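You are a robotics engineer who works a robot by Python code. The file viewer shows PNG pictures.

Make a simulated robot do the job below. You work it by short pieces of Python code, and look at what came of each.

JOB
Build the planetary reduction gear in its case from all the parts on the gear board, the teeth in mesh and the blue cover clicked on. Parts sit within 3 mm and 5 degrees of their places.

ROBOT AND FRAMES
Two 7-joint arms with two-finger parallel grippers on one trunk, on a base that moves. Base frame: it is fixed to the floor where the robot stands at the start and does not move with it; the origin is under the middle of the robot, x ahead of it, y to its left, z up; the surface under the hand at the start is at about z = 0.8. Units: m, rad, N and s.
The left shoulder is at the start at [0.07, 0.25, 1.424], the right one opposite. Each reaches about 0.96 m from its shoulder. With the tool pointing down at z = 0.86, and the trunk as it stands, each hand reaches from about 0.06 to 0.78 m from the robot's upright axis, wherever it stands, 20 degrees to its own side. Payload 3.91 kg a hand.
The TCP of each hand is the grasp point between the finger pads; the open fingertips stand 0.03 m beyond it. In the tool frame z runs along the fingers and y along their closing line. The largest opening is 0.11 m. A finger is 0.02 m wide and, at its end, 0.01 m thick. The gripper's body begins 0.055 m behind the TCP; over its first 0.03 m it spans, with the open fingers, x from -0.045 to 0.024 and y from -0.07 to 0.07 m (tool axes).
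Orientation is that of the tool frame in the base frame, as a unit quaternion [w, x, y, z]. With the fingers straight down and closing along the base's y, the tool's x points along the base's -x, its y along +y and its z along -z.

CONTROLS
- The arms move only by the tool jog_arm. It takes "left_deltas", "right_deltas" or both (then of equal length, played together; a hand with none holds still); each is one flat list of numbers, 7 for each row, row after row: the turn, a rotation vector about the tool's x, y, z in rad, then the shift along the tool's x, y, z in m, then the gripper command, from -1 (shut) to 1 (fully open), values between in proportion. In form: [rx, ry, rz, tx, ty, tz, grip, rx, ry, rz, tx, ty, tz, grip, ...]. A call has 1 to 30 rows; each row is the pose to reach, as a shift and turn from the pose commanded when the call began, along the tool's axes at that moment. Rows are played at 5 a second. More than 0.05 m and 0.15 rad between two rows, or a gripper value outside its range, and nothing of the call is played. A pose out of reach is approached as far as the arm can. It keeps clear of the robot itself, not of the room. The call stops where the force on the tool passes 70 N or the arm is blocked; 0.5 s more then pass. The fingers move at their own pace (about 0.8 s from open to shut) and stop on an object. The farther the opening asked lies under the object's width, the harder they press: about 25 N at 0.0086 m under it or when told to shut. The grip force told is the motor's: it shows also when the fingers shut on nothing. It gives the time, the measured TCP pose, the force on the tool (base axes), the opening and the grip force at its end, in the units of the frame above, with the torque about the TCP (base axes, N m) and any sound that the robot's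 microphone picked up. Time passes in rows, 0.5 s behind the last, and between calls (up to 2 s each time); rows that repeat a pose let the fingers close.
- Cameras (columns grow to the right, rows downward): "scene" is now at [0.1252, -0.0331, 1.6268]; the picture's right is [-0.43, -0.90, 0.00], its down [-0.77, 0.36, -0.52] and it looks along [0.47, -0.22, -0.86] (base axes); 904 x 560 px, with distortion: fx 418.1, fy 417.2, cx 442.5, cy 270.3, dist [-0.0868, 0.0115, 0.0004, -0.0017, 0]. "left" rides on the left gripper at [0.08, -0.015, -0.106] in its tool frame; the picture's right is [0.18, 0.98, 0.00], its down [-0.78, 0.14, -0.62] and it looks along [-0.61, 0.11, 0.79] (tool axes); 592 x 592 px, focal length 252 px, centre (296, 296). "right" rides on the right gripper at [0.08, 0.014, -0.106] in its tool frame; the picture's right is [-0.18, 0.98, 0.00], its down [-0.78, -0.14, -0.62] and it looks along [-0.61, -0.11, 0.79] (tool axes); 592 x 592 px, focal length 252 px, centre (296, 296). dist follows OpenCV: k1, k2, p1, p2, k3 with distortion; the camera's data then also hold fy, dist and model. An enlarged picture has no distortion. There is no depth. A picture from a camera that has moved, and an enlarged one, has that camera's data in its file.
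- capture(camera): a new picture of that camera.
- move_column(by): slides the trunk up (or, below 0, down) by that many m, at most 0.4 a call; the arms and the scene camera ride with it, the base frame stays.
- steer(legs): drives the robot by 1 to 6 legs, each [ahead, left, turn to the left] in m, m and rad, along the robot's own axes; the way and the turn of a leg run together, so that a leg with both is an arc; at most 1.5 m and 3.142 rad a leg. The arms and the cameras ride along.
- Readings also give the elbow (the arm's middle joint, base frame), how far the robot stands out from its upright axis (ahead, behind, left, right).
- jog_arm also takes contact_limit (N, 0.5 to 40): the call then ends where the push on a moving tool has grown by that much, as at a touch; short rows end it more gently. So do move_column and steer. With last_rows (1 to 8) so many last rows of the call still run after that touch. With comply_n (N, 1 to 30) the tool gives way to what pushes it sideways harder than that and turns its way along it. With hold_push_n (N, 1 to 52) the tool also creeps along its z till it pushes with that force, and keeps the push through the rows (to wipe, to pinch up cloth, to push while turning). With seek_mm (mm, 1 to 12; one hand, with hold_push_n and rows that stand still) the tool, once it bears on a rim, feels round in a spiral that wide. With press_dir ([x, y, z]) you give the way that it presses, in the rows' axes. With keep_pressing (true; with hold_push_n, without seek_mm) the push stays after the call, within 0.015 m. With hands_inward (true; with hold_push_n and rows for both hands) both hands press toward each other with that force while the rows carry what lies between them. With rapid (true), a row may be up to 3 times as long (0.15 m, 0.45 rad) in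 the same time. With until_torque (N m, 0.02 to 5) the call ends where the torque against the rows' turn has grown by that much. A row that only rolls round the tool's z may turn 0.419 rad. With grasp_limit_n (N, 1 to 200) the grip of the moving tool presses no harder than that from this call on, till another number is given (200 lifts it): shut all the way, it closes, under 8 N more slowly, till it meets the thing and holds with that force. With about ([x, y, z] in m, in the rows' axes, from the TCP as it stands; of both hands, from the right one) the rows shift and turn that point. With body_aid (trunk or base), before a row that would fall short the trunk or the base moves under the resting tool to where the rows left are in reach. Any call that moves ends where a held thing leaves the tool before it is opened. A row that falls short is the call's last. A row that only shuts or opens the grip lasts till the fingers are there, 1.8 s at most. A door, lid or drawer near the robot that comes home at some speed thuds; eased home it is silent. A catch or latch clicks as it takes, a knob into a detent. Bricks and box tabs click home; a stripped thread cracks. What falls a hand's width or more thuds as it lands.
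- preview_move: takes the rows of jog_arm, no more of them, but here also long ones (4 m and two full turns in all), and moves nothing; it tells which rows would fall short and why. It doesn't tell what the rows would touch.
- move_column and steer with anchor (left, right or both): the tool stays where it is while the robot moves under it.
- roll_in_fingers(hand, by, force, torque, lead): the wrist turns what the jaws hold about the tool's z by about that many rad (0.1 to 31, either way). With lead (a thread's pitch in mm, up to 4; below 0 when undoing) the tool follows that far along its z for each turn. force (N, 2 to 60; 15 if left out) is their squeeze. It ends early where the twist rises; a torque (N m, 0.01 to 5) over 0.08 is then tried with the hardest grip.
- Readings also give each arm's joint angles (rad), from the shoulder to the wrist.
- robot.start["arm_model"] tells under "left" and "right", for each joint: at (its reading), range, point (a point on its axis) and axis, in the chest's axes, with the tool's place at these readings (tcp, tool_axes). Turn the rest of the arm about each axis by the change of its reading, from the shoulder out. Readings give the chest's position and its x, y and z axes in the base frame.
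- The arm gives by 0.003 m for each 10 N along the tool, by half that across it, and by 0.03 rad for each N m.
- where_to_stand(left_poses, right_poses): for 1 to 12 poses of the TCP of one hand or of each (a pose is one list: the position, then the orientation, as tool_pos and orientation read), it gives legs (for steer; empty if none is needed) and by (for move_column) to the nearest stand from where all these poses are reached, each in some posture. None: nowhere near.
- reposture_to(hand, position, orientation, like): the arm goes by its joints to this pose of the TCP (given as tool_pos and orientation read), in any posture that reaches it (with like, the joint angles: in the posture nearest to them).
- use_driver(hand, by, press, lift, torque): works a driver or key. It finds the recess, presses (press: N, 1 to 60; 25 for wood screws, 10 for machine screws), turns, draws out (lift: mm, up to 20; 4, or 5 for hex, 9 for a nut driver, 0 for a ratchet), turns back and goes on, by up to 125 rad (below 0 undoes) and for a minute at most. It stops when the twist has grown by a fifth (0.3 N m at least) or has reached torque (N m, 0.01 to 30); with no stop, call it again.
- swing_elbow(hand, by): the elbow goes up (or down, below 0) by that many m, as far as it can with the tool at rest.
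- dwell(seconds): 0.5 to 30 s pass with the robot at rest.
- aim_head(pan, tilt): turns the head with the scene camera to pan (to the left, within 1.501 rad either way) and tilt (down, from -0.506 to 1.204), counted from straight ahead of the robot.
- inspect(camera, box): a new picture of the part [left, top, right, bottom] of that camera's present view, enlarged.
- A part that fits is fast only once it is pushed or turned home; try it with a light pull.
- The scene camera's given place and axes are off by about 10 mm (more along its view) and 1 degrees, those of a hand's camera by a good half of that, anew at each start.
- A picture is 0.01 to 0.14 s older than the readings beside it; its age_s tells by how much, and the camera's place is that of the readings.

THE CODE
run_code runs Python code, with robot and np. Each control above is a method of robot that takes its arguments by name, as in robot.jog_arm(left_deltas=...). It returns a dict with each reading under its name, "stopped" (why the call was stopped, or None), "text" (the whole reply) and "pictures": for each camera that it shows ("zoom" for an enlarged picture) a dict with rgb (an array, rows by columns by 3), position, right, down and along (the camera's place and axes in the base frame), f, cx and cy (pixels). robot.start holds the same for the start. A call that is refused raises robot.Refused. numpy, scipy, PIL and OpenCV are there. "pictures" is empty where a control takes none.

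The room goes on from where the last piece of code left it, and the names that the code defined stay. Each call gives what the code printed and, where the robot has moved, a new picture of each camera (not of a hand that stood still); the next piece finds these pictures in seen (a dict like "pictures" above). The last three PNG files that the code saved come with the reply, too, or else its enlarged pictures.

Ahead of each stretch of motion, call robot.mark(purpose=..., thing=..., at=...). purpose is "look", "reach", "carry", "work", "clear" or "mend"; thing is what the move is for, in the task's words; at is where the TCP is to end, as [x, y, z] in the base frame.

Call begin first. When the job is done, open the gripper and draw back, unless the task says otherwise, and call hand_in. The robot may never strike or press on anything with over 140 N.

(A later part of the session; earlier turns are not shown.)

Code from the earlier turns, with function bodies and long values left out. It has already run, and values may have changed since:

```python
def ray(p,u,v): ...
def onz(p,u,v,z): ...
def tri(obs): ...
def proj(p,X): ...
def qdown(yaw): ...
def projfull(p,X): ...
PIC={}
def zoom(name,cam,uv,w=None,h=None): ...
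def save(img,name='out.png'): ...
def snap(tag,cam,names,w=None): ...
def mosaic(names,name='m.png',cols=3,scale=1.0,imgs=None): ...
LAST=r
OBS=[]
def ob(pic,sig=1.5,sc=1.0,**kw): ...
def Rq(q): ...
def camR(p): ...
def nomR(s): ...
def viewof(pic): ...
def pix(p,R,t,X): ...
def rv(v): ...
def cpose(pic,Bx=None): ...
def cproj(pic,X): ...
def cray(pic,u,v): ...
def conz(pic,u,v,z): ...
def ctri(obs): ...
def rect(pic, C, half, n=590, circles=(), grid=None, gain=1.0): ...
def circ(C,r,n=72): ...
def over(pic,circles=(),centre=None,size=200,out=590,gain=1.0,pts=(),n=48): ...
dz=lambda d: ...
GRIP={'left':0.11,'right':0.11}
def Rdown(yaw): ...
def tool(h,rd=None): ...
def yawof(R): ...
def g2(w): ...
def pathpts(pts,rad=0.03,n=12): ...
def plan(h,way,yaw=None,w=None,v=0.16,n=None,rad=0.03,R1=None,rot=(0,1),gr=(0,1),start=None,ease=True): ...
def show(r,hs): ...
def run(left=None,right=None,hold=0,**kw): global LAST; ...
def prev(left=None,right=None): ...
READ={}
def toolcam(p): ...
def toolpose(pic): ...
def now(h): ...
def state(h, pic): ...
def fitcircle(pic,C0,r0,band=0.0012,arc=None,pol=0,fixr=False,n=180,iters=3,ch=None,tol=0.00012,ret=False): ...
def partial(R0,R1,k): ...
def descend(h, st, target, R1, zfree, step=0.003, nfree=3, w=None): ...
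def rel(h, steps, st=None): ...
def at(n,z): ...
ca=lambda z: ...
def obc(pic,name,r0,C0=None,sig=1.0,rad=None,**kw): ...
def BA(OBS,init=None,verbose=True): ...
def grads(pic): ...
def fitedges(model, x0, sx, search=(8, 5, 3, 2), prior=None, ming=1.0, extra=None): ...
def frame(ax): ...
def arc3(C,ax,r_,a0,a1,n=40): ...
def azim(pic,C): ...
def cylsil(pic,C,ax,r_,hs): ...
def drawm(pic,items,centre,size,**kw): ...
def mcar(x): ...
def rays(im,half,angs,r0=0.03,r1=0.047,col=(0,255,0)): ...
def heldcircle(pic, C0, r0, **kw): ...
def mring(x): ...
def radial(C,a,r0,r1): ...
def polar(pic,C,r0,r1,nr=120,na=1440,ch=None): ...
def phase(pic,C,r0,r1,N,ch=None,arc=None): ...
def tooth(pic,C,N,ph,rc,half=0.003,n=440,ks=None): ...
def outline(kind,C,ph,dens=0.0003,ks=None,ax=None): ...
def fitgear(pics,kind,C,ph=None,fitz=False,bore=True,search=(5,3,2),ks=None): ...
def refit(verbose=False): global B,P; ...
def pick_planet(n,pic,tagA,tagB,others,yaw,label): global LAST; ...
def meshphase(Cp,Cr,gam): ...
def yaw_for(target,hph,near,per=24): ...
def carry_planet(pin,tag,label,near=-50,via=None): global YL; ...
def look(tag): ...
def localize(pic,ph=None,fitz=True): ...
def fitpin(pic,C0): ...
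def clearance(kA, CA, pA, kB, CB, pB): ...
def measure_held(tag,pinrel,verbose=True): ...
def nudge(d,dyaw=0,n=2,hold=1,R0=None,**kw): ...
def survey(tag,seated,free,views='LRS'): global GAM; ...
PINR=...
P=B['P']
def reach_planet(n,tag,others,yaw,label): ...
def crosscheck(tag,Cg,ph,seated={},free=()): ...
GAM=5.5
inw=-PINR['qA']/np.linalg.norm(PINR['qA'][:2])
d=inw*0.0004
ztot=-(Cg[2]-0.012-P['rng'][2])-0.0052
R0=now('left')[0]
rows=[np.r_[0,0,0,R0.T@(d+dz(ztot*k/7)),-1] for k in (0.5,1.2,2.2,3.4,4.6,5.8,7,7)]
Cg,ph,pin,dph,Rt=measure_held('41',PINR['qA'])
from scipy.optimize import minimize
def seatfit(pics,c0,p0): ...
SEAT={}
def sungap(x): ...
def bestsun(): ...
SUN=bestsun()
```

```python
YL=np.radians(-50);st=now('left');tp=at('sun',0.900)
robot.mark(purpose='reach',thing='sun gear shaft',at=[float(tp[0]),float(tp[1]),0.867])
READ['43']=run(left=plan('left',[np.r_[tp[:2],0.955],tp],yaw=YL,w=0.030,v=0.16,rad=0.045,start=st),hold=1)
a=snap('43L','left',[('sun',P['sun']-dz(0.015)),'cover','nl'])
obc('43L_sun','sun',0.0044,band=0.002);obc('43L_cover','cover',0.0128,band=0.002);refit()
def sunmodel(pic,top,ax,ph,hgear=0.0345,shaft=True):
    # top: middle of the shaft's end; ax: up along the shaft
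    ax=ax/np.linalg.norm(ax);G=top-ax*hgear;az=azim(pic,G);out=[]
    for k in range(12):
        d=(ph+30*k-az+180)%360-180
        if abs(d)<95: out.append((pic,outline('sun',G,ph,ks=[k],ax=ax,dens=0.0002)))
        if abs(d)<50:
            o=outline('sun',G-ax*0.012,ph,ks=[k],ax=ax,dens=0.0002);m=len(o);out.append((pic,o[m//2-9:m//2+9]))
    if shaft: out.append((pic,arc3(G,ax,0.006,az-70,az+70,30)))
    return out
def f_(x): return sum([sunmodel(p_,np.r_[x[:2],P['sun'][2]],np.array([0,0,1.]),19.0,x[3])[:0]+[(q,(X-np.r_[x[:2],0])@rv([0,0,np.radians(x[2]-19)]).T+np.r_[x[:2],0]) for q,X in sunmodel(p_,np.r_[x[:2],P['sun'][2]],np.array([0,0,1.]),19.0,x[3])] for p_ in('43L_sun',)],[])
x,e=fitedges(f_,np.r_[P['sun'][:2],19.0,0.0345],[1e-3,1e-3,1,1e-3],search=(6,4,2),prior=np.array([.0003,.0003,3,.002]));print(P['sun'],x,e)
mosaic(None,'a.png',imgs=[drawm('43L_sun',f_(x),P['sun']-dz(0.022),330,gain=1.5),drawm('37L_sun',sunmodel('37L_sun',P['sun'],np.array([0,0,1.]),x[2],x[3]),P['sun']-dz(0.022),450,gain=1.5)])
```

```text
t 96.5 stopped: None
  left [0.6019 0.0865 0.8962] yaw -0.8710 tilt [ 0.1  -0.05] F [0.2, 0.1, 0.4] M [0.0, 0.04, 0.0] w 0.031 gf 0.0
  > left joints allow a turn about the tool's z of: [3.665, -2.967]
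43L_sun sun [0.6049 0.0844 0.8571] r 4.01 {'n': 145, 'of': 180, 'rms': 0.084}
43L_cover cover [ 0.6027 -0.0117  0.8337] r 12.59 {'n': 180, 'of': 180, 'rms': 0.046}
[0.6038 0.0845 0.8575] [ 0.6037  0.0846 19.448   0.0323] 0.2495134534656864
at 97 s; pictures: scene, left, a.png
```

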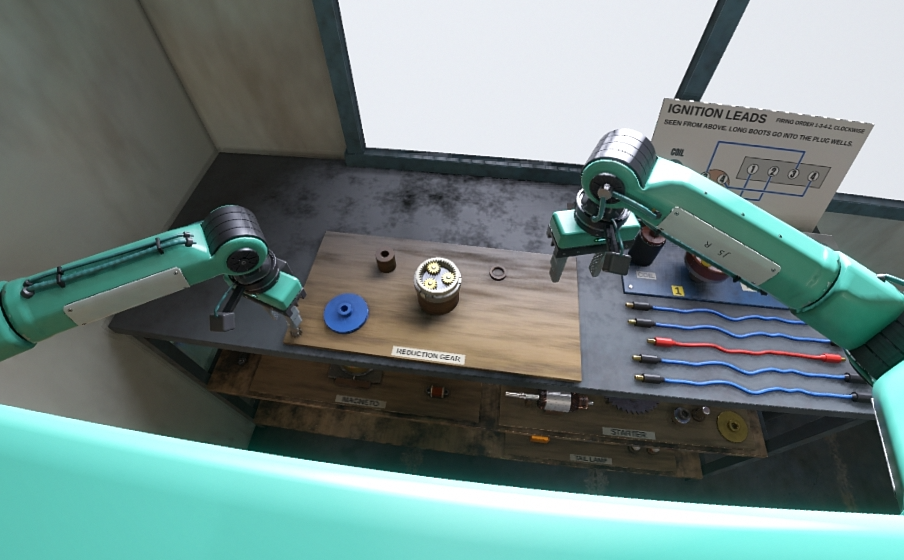

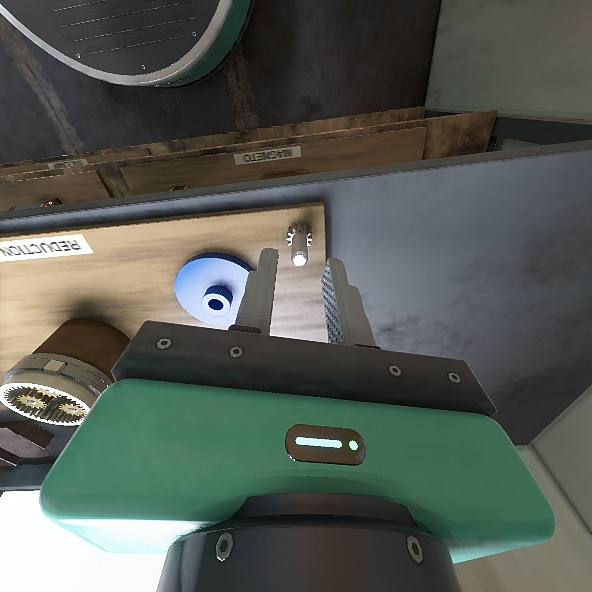

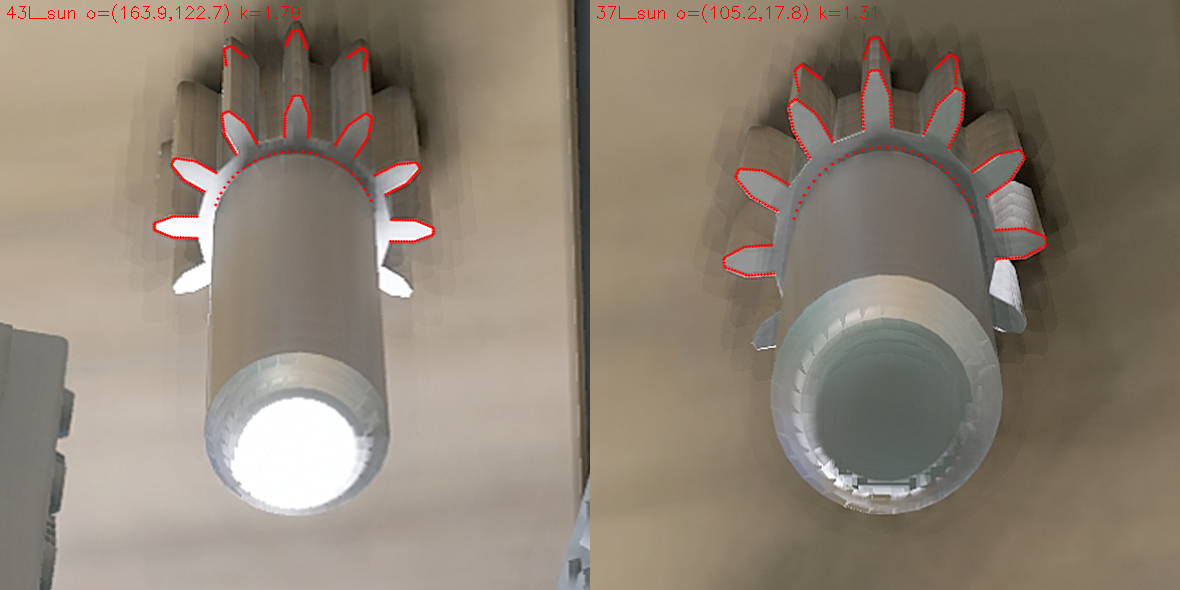

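```python
def sunmodel(pic,G,ax,ph,shaft=True,top=True):
    # G: middle of the gear's upper face
    ax=ax/np.linalg.norm(ax);az=azim(pic,G);out=[]
    for k in SUNK[pic][0]: out.append((pic,outline('sun',G,ph,ks=[k],ax=ax,dens=0.0002)))
    for k in SUNK[pic][1]:
        o=outline('sun',G-ax*0.014,ph,ks=[k],ax=ax,dens=0.0002);m=len(o);out.append((pic,o[m//2-9:m//2+9]))
    if shaft: out.append((pic,arc3(G,ax,0.006,az-70,az+70,30)))
    return out
SUNK={}
def setk(pic,G,ph,a1=95,a2=50):
    az=azim(pic,G);d=np.abs((ph+30*np.arange(12)-az+180)%360-180);SUNK[pic]=(np.where(d<a1)[0],np.where(d<a2)[0])
st=state('left','43L_sun');t=at('sun',0.867)
READ['44']=run(left=plan('left',[t],R1=partial(st[0],Rdown(YL),0.6),n=4,start=st,w=0.022),hold=1)
snap('44L','left',[('sun',P['sun']-dz(0.02)),'cover']);obc('44L_cover','cover',0.0128,band=0.002);obc('44L_sun','sun',0.0042,band=0.002);refit()
Rt,pt=toolpose('44L_sun');d=Rt.T@(P['sun']-pt);print('sun top in tool',d)
if abs(d[1])<0.003 and abs(d[0])<0.004:
    dd=Rt@np.array([d[0]*0.7,d[1]-0.0002,0])
    READ['45']=run(left=rel('left',[(*dd,0.022),(*dd,0.017),(*dd,0),(*dd,0)]))
    snap('45L','left',[('sun',P['sun']-dz(0.02)),'cover']);obc('45L_cover','cover',0.0128,band=0.002);refit()
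    G0=P['sun']-dz(0.0323);setk('45L_sun',G0,19.4,a1=50)
    def f_(x): return sunmodel('45L_sun',np.r_[x[:2],G0[2]],np.array([0,0,1.]),x[2])
    x,e=fitedges(f_,np.r_[G0[:2],19.4],[1e-3,1e-3,1],search=(8,5,3,2));Rt,pt=toolpose('45L_sun');HELD=Rt.T@(np.r_[x[:2],G0[2]]-pt);HPH=(x[2]-np.degrees(yawof(Rt)))%30;HAX=Rt.T@np.array([0,0,1.])
    print(G0,x,e,HELD,HPH,HAX)
    mosaic(None,'a.png',imgs=[PIC['44L_sun']['rgb'][:590,:590],drawm('45L_sun',f_(x),P['sun']-dz(0.022),400,gain=1.3)])
```

```text
t 97.7 stopped: None
  left [0.6031 0.0826 0.8682] yaw -0.8710 tilt [0. 0.] F [-0.2, -0.8, -0.2] M [0.01, 0.02, 0.01] w 0.0218 gf 0.1
  > left joints allow a turn about the tool's z of: [3.665, -3.142]
44L_cover cover [ 0.6016 -0.0136  0.8337] r 12.71 {'n': 99, 'of': 180, 'rms': 0.029}
44L_sun sun [0.6035 0.0836 0.8575] r 4.08 {'n': 139, 'of': 180, 'rms': 0.068}
sun top in tool [0.0002 0.0011 0.0116]
t 99.0 stopped: None
  left [0.603  0.0846 0.868 ] yaw -0.8710 tilt [-0.15 -0.06] F [-0.8, -0.7, 0.0] M [-0.03, -0.01, 0.01] w 0.0106 gf 24.5
  > left joints allow a turn about the tool's z of: [3.665, -3.142]
45L_cover cover [ 0.6047 -0.013   0.8337] r 12.69 {'n': 97, 'of': 180, 'rms': 0.032}
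[0.6038 0.0844 0.8253] [ 0.6036  0.0842 18.8775] 0.2756282663891126 [0.0002 0.0001 0.0436] 8.86186438882956 [ 0.0009 -0.0051 -1.    ]
at 99 s; pictures: scene, left, a.png
```

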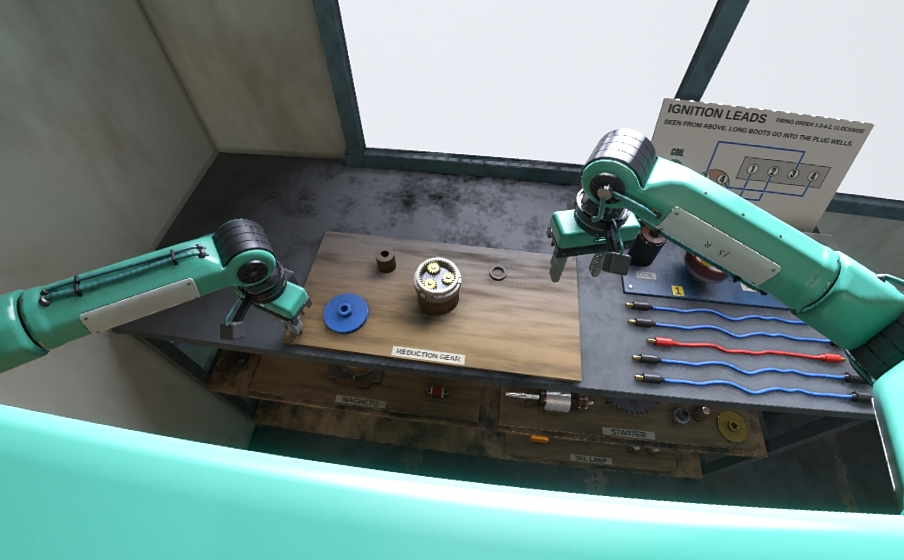

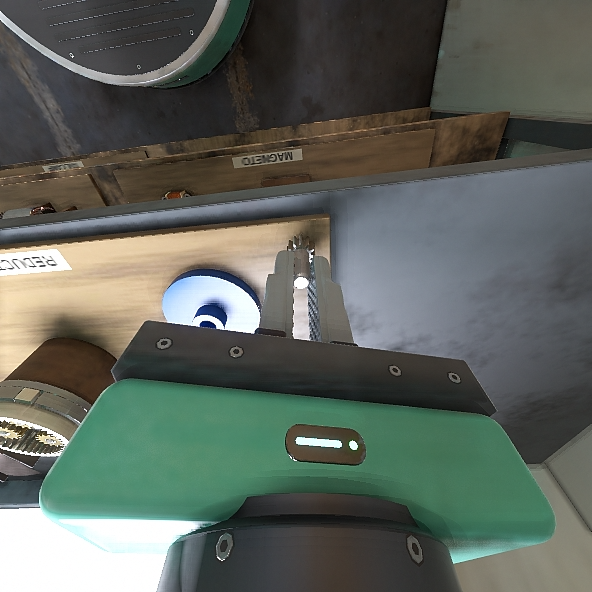

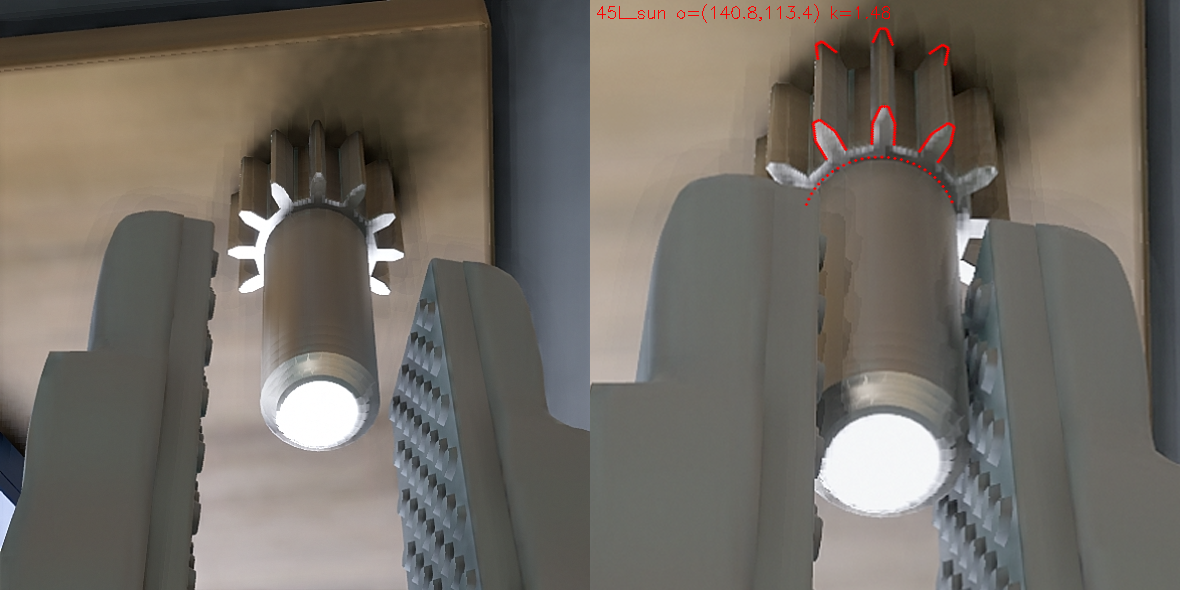

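```python
OBS[:]=[o for o in OBS if o[0] not in('44L_cover','45L_cover')]
HELD=np.array([0.0004,0.0001,0.0432]);HPH=9.1
YL=yaw_for(SUN[2],HPH,-50,30);st=now('left')
t=P['rng']+np.r_[SUN[:2]/1000,-0.0049+0.004+0.014]-Rdown(YL)@HELD;print(t,np.degrees(YL))
rows=plan('left',[np.r_[st[1][:2],0.975],np.r_[t[:2],0.975],t+dz(0.006)],yaw=YL,v=0.15,rad=[0.05,0.018],start=st,rot=(0.1,0.8))
ex=[]
for d_ in (0.003,0.0,0.0):
    q=rows[-1].copy();q[3:6]=st[0].T@(t+dz(d_)-st[1]);ex.append(q)
robot.mark(purpose='carry',thing='sun gear between the planets',at=[float(t[0]),float(t[1]),0.928])
READ['46']=run(left=np.vstack([rows]+ex))
def look(tag):
    pt=np.array(LAST['left_tool_pos'])
    a=snap(tag+'L','left',[('ring',P['rng']),('held',P['rng']+dz(0.008))],w={'ring':150})
    a+=snap(tag+'R','right',[('ring',P['rng']+dz(0.002))],w={'ring':120});s=snap(tag+'S','scene',[('ring',P['rng'])])
    mosaic(a,'a.png');mosaic(s,'b.png')
look('46')
```

```text
[ 0.5617 -0.1854  0.944 ] -52.42536446233363
t 102.6 stopped: None
  left [ 0.5618 -0.1854  0.9414] yaw -0.9130 tilt [ 0.21 -0.1 ] F [-0.5, -0.5, -0.8] M [0.0, 0.0, -0.01] w 0.0106 gf 25.1
  > left joints allow a turn about the tool's z of: [3.84, -2.443]
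at 103 s; pictures: scene, left, a.png, b.png
```

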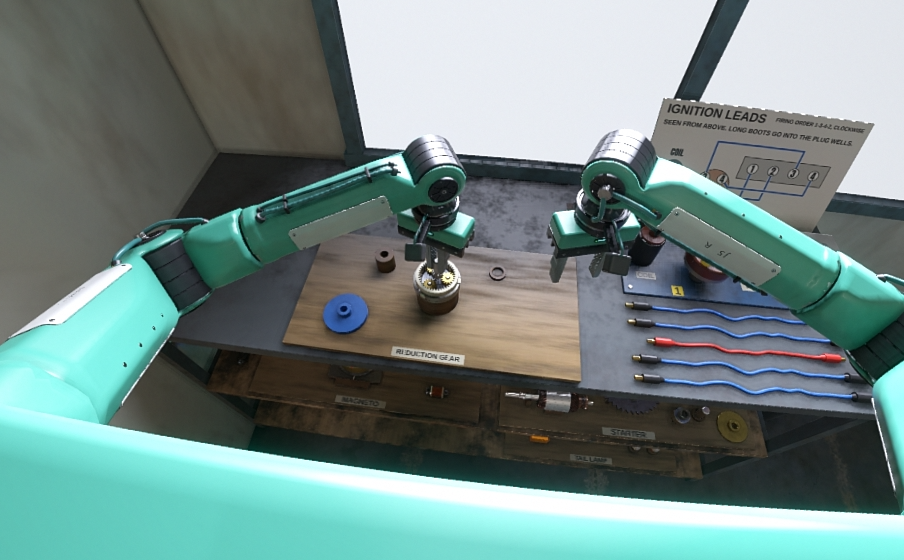

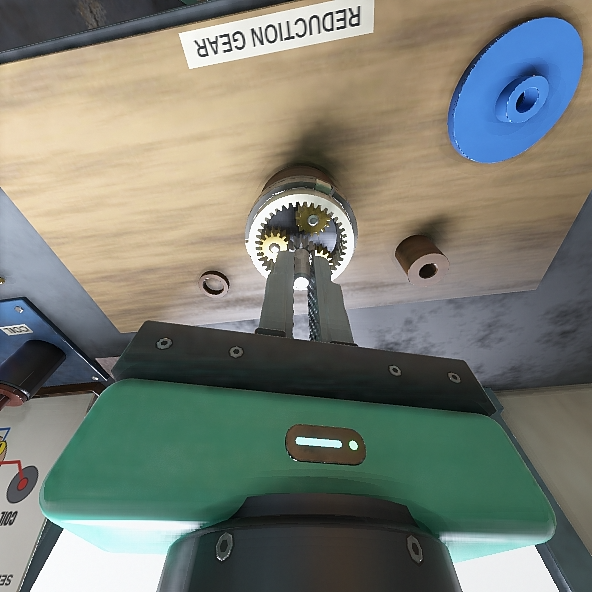

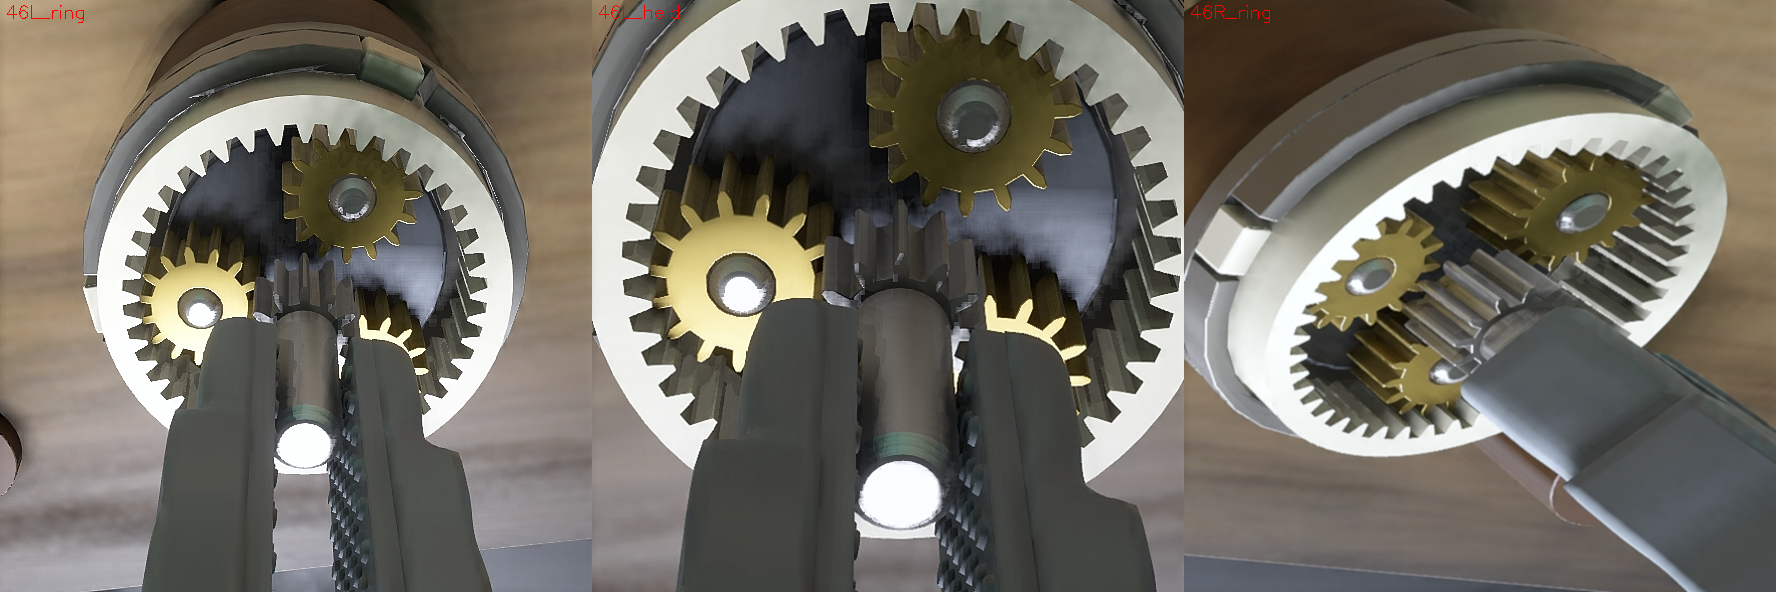

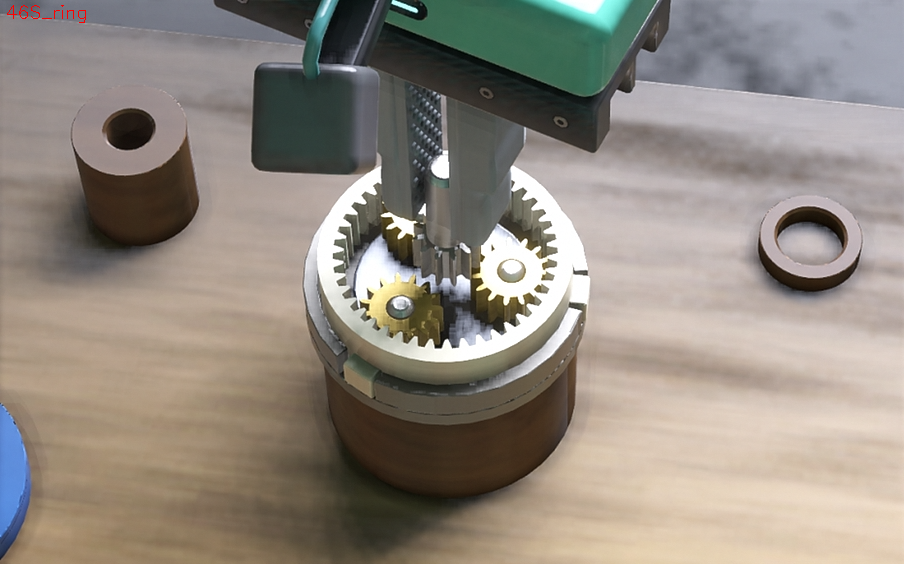

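```python
def measure_sun(tag,upd=True):
    global HELD,HPH
    for v in 'LRS': print(localize(tag+v+'_ring',GAM,fitz=v!='S'))
    Rt,pt=toolpose(tag+'L_held');G0=pt+Rt@HELD;p0=HPH+np.degrees(yawof(Rt));ax=-Rt[:,2]
    pics=[tag+'L_held',tag+'R_ring',tag+'S_ring']
    for p_ in pics: setk(p_,G0,p0,a1=65,a2=65)
    f_=lambda x:sum([sunmodel(p_,x[:3],ax,x[3]) for p_ in pics],[])
    x,e=fitedges(f_,np.r_[G0,p0],[1e-3]*3+[1],search=(3,2.5,2),prior=np.array([.001,.001,.001,2]))
    print('pred',G0,p0%30,'fit',x[:3],x[3]%30,e,'in tool',Rt.T@(x[:3]-pt))
    bot=x[:3]-ax*0.014-P['rng'];print('bottom rel',(bot*1000).round(2),'over planets',round(bot[2]*1000+4.9,2),'target',SUN.round(2),'gaps',np.round(sungap(np.r_[bot[:2]*1000,x[3]]),2),'lean',np.degrees(ax[:2]))
    it=f_(x)+[(p_,outline('planet',P['rng']+c_,q_,dens=0.0007)) for p_ in pics for c_,q_ in SEAT.values()]
    mosaic(None,'c.png',imgs=[drawm(pics[0],it,x[:3]-dz(.012),380,gain=1.3),drawm(pics[1],it,x[:3]-dz(.012),300,gain=1.3),drawm(pics[2],it,x[:3]-dz(.012),150)])
    if upd: HELD=Rt.T@(x[:3]-pt);HPH=(x[3]-np.degrees(yawof(Rt)))%30
    return bot,x[3]
bot,sph=measure_sun('46')
```

```text
(np.float64(5.511320731677859), 0.25, array([ 0.5192,  1.4512, -0.6437]))
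(np.float64(5.617518415693622), 0.13, array([-0.205 , -0.225 ,  0.9351]))
(np.float64(5.599387440027318), 0.24, array([ 0.2203, -0.5441,  0.    ]))
pred [ 0.5614 -0.186   0.8986] 16.7281054622037 fit [ 0.5615 -0.1862  0.8982] 16.603425161164893 0.46003380015761425 in tool [0.0001 0.0001 0.0436]
bottom rel [ 0.3  -0.81 -3.51] over planets 1.39 target [ 0.27  0.43 16.67] gaps [ 0.73 -0.49 -0.05] lean [-0.2436 -0.0331]
at 103 s; pictures: c.png
```

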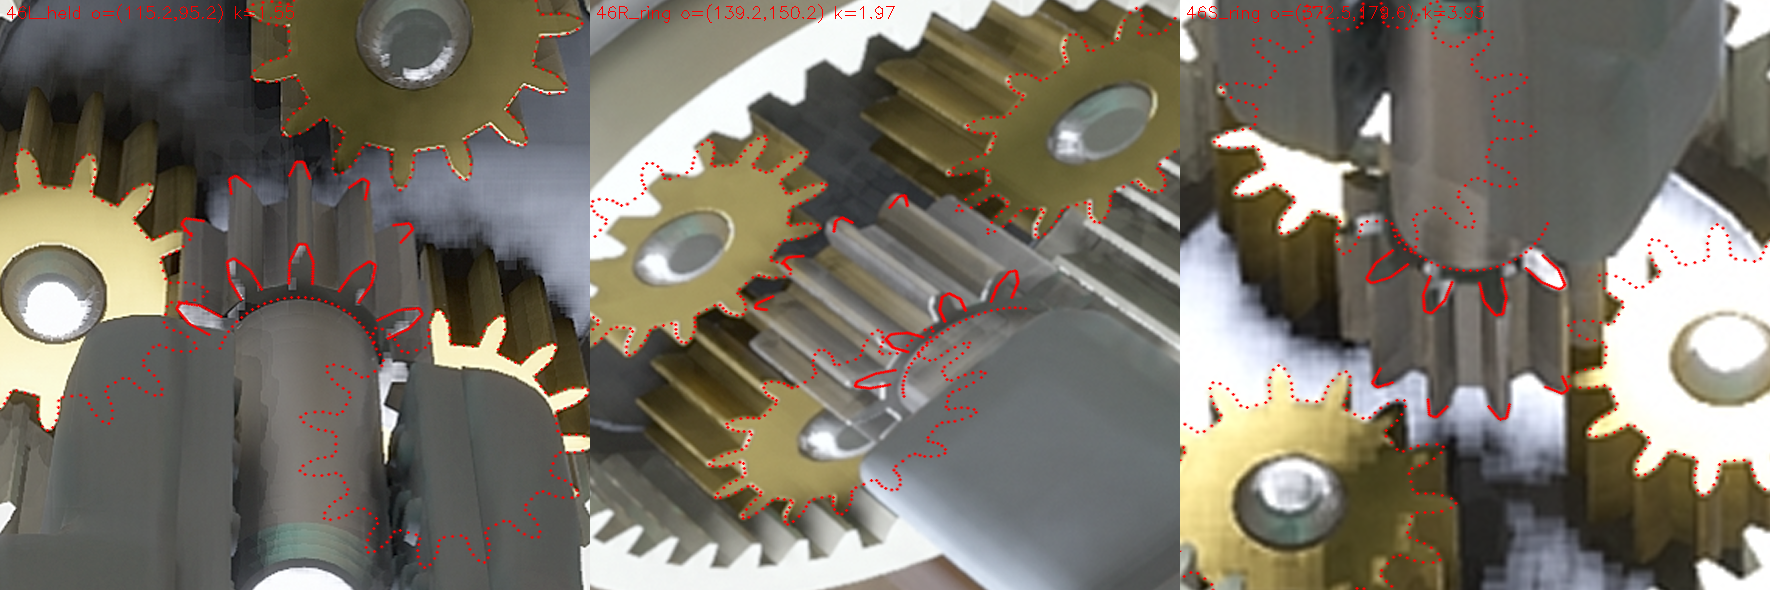

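```python
import inspect as _i
print(now('left'), GRIP)
```

```text
(array([[-0.611 ,  0.7917,  0.0039],
       [ 0.7917,  0.611 , -0.0006],
       [-0.0029,  0.0027, -1.    ]]), array([ 0.5613, -0.1866,  0.9419])) {'left': 0.0, 'right': 0.055}
at 103 s; pictures: none, as the robot has not moved
```

```python
robot.mark(purpose='carry',thing='sun gear',at=[0.5617,-0.1843,0.928])
r=nudge([0,0.00124,0],0,n=2)
look('47');bot,ph=measure_sun('47')
```

```text
t 103.4 stopped: None
  left [ 0.5603 -0.1843  0.9426] yaw -0.9112 tilt [ 0.21 -0.1 ] F [-0.4, -0.1, -1.1] M [0.01, -0.04, 0.02] w 0.0106 gf 25.3
  > left joints allow a turn about the tool's z of: [3.84, -2.443]
(np.float64(5.646764967174702), 0.25, array([ 1.0302, -0.8311, -0.4218]))
(np.float64(5.616424497838685), 0.02, array([-0.2618, -0.1948,  0.9368]))
(np.float64(5.6102809041413675), 0.25, array([ 0.1968, -0.4289,  0.    ]))
pred [ 0.5611 -0.185   0.8988] 16.774559043252836 fit [ 0.5614 -0.1851  0.8983] 16.889769934642047 0.44870738214352457 in tool [-0.0001  0.0001  0.0441]
bottom rel [ 0.12  0.26 -3.4 ] over planets 1.5 target [ 0.27  0.43 16.67] gaps [0.51 0.59 0.62] lean [-0.2484 -0.0099]
at 103 s; pictures: scene, a.png, b.png, c.png
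```

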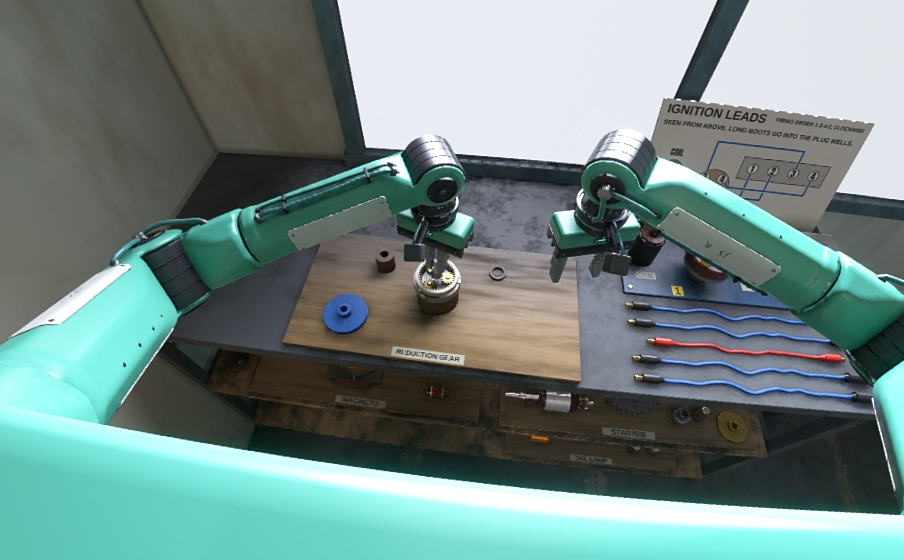

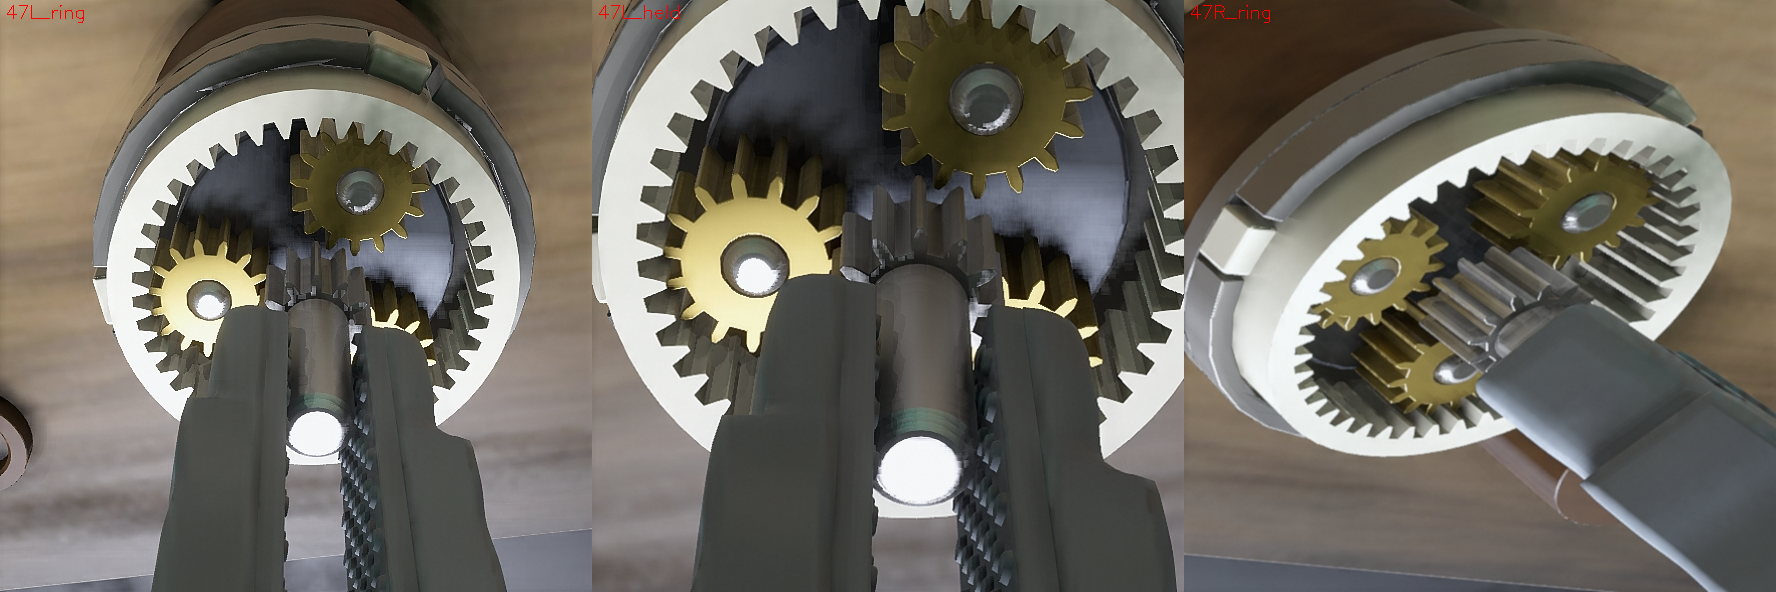

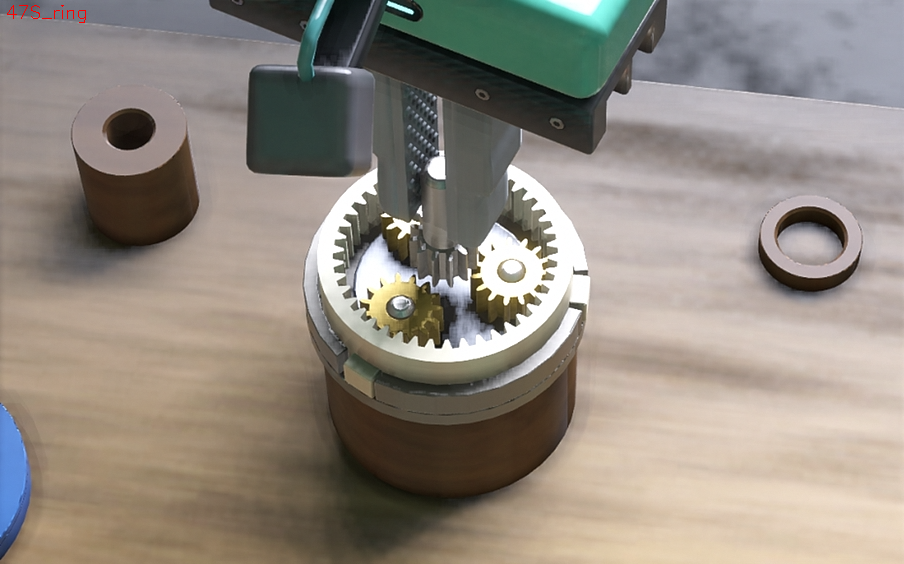

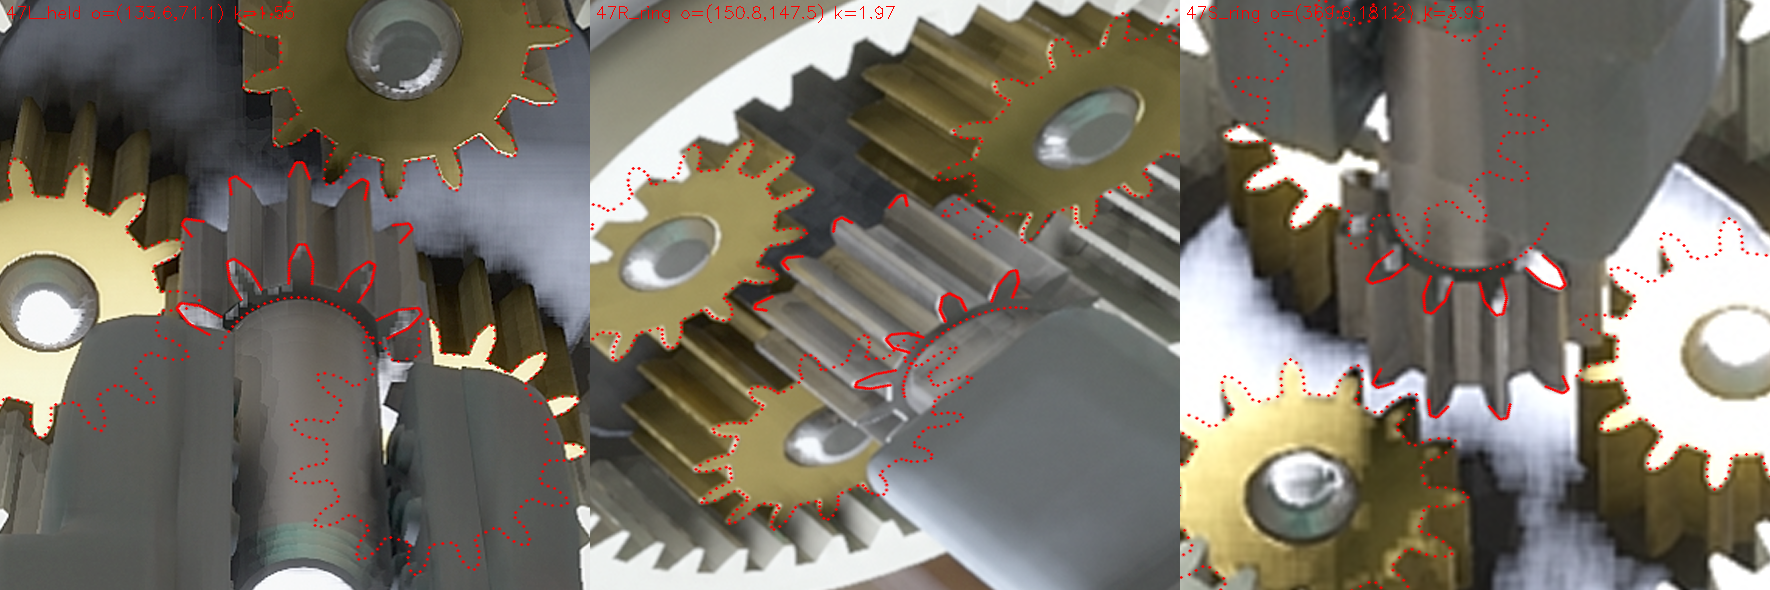

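```python
r=nudge([0.0001,0.0001,-0.0150],0,n=8,hold=1,contact_limit=3)
print(r['text'][:600])
look('48')
```

```text
t 105.4 stopped: None
  left [ 0.5606 -0.1848  0.9295] yaw -0.9112 tilt [ 0.05 -0.15] F [0.0, -0.3, 1.6] M [0.0, 0.02, -0.03] w 0.0106 gf 25.1
  > left joints allow a turn about the tool's z of: [3.84, -2.443]
clock: 105.4
left_tool_pos: [0.5606, -0.1848, 0.9295]
left_orientation: [0.001, 0.44, 0.898, -0.001]
left_wrist_force: [0.0, -0.3, 1.6]
left_moment: [0.0, 0.02, -0.03]
left_grip_width: 0.0106
left_grip_force: 25.1
left_joint angles: [0.918, 0.412, -1.187, 1.691, 0.983, -1.707, 0.775]
left_elbow: [0.584, 0.1863, 1.0808]
right_tool_pos: [0.4193, -0.359, 0.9901]
right_orientation: [0.002, 0.151, 0.988, -0.002]
right_wrist_force: [-0.4, -1.1, -0.2]
right_moment: [0.04, 0.0, -0.01]
right_grip_width: 0.0549
right_grip_force: 0.0
right_joint angles: [0.984, 0.649, -1.161, 1.913, -2.004, 1.74, -2.278]
at 105 s; pictures: scene, left, a.png, b.png
```

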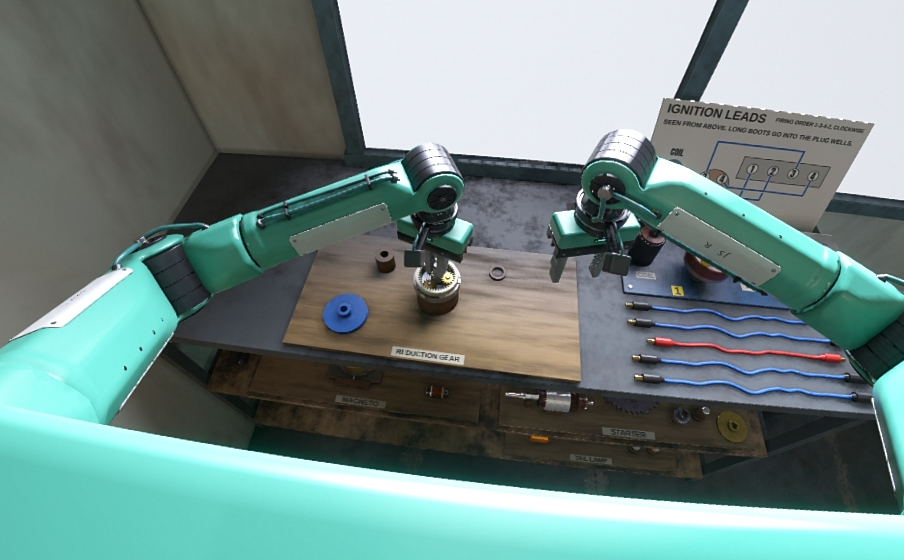

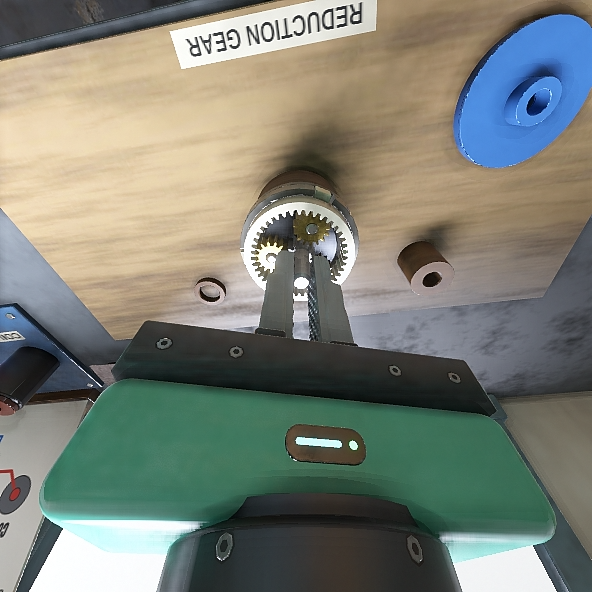

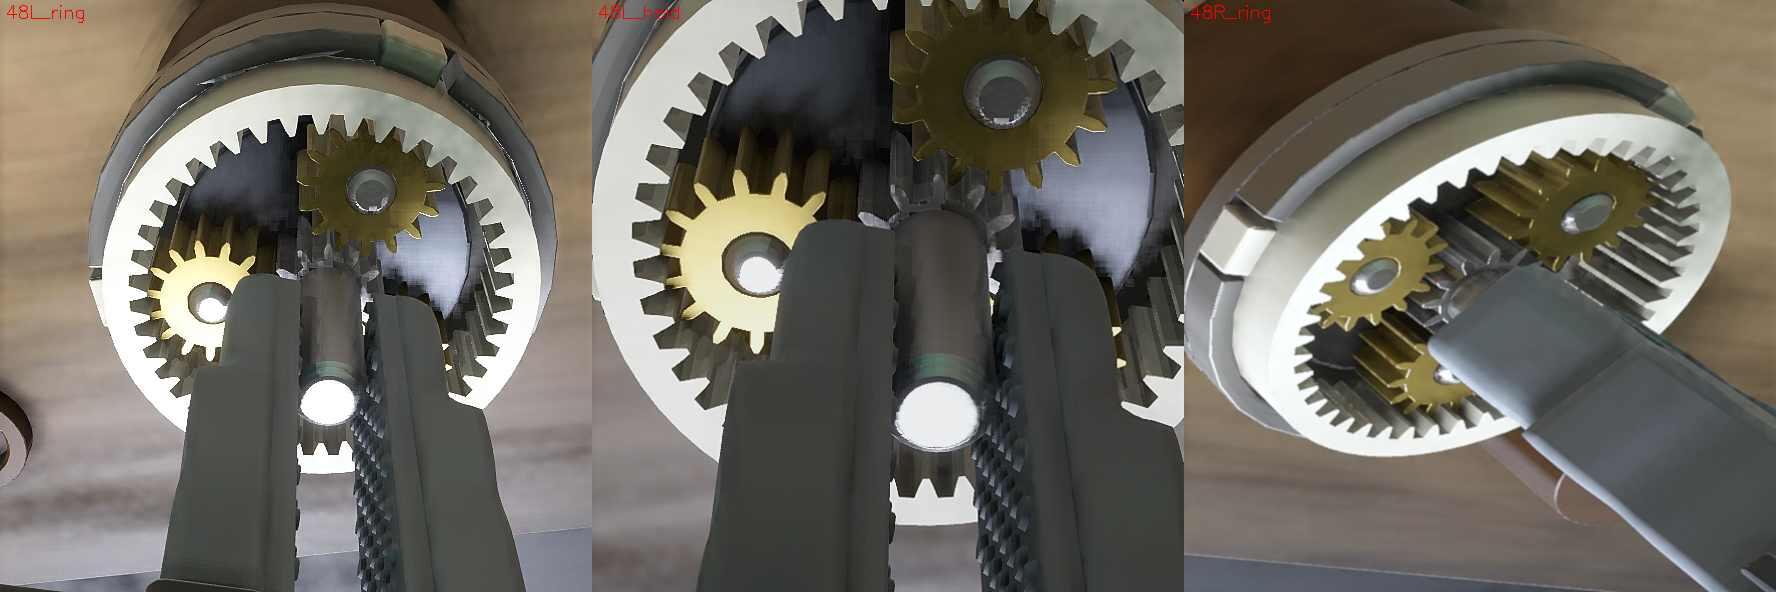

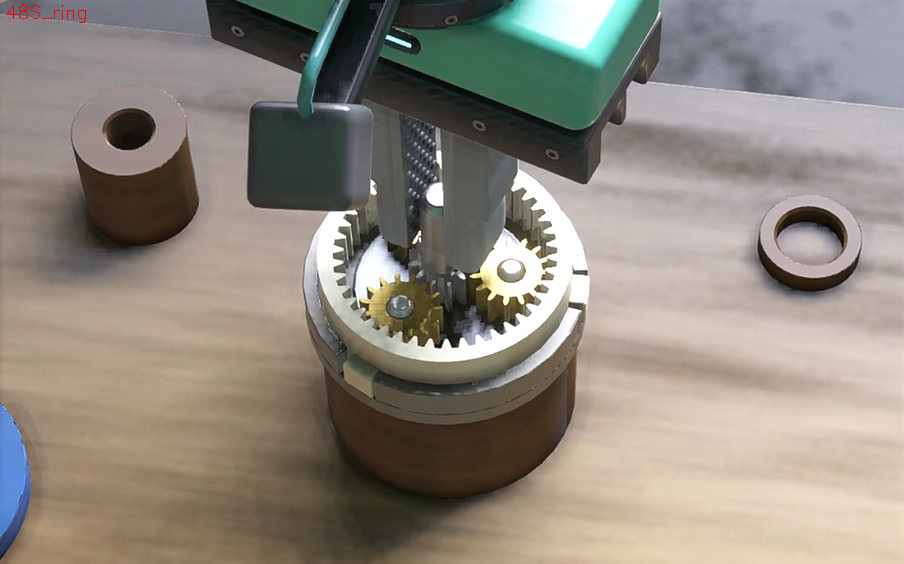

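```python
bot,ph=measure_sun('48',upd=False)
```

```text
(np.float64(5.571004677080797), 0.25, array([-0.0946, -1.0935, -1.0795]))
(np.float64(5.615590194658004), 0.22, array([-0.1762, -0.2173,  0.9023]))
(np.float64(5.5997431602753505), 0.24, array([ 0.168 , -0.4428,  0.    ]))
pred [ 0.562  -0.1846  0.8849] 16.78960358611497 fit [ 0.5619 -0.1846  0.8849] 16.99154050439781 0.49304722128917167 in tool [-0.0001  0.0001  0.0441]
bottom rel [  0.71   0.78 -16.79] over planets -11.89 target [ 0.27  0.43 16.67] gaps [0.35 0.15 0.98] lean [-0.2531  0.1383]
at 105 s; pictures: c.png
```

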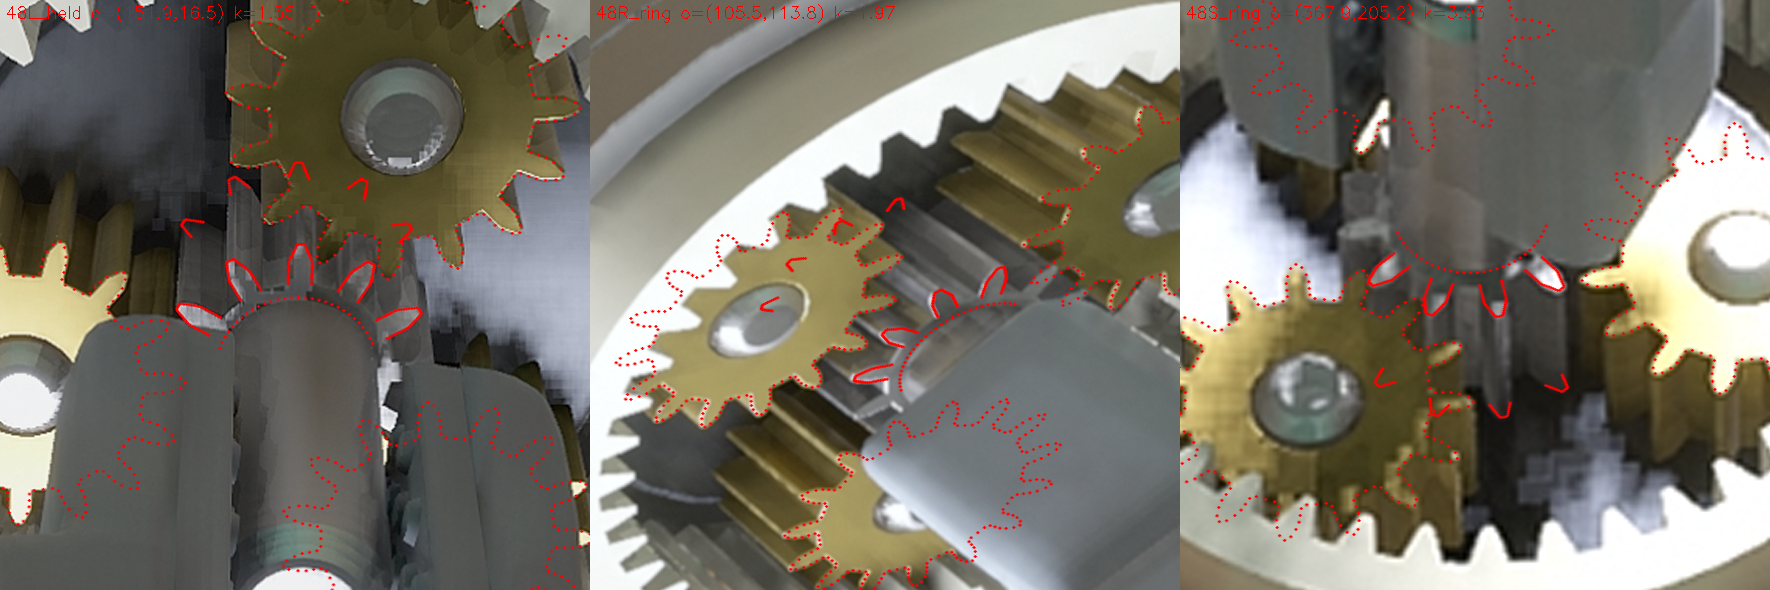

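```python
print(P['cover'])
a=snap('49L','left',['cover'],w={'cover':170})
s=snap('49S','scene',['cover'])
mosaic(a,'a.png');mosaic(s,'b.png')
```

```text
[ 0.6022 -0.0124  0.8338]
at 105 s; pictures: a.png, b.png
```

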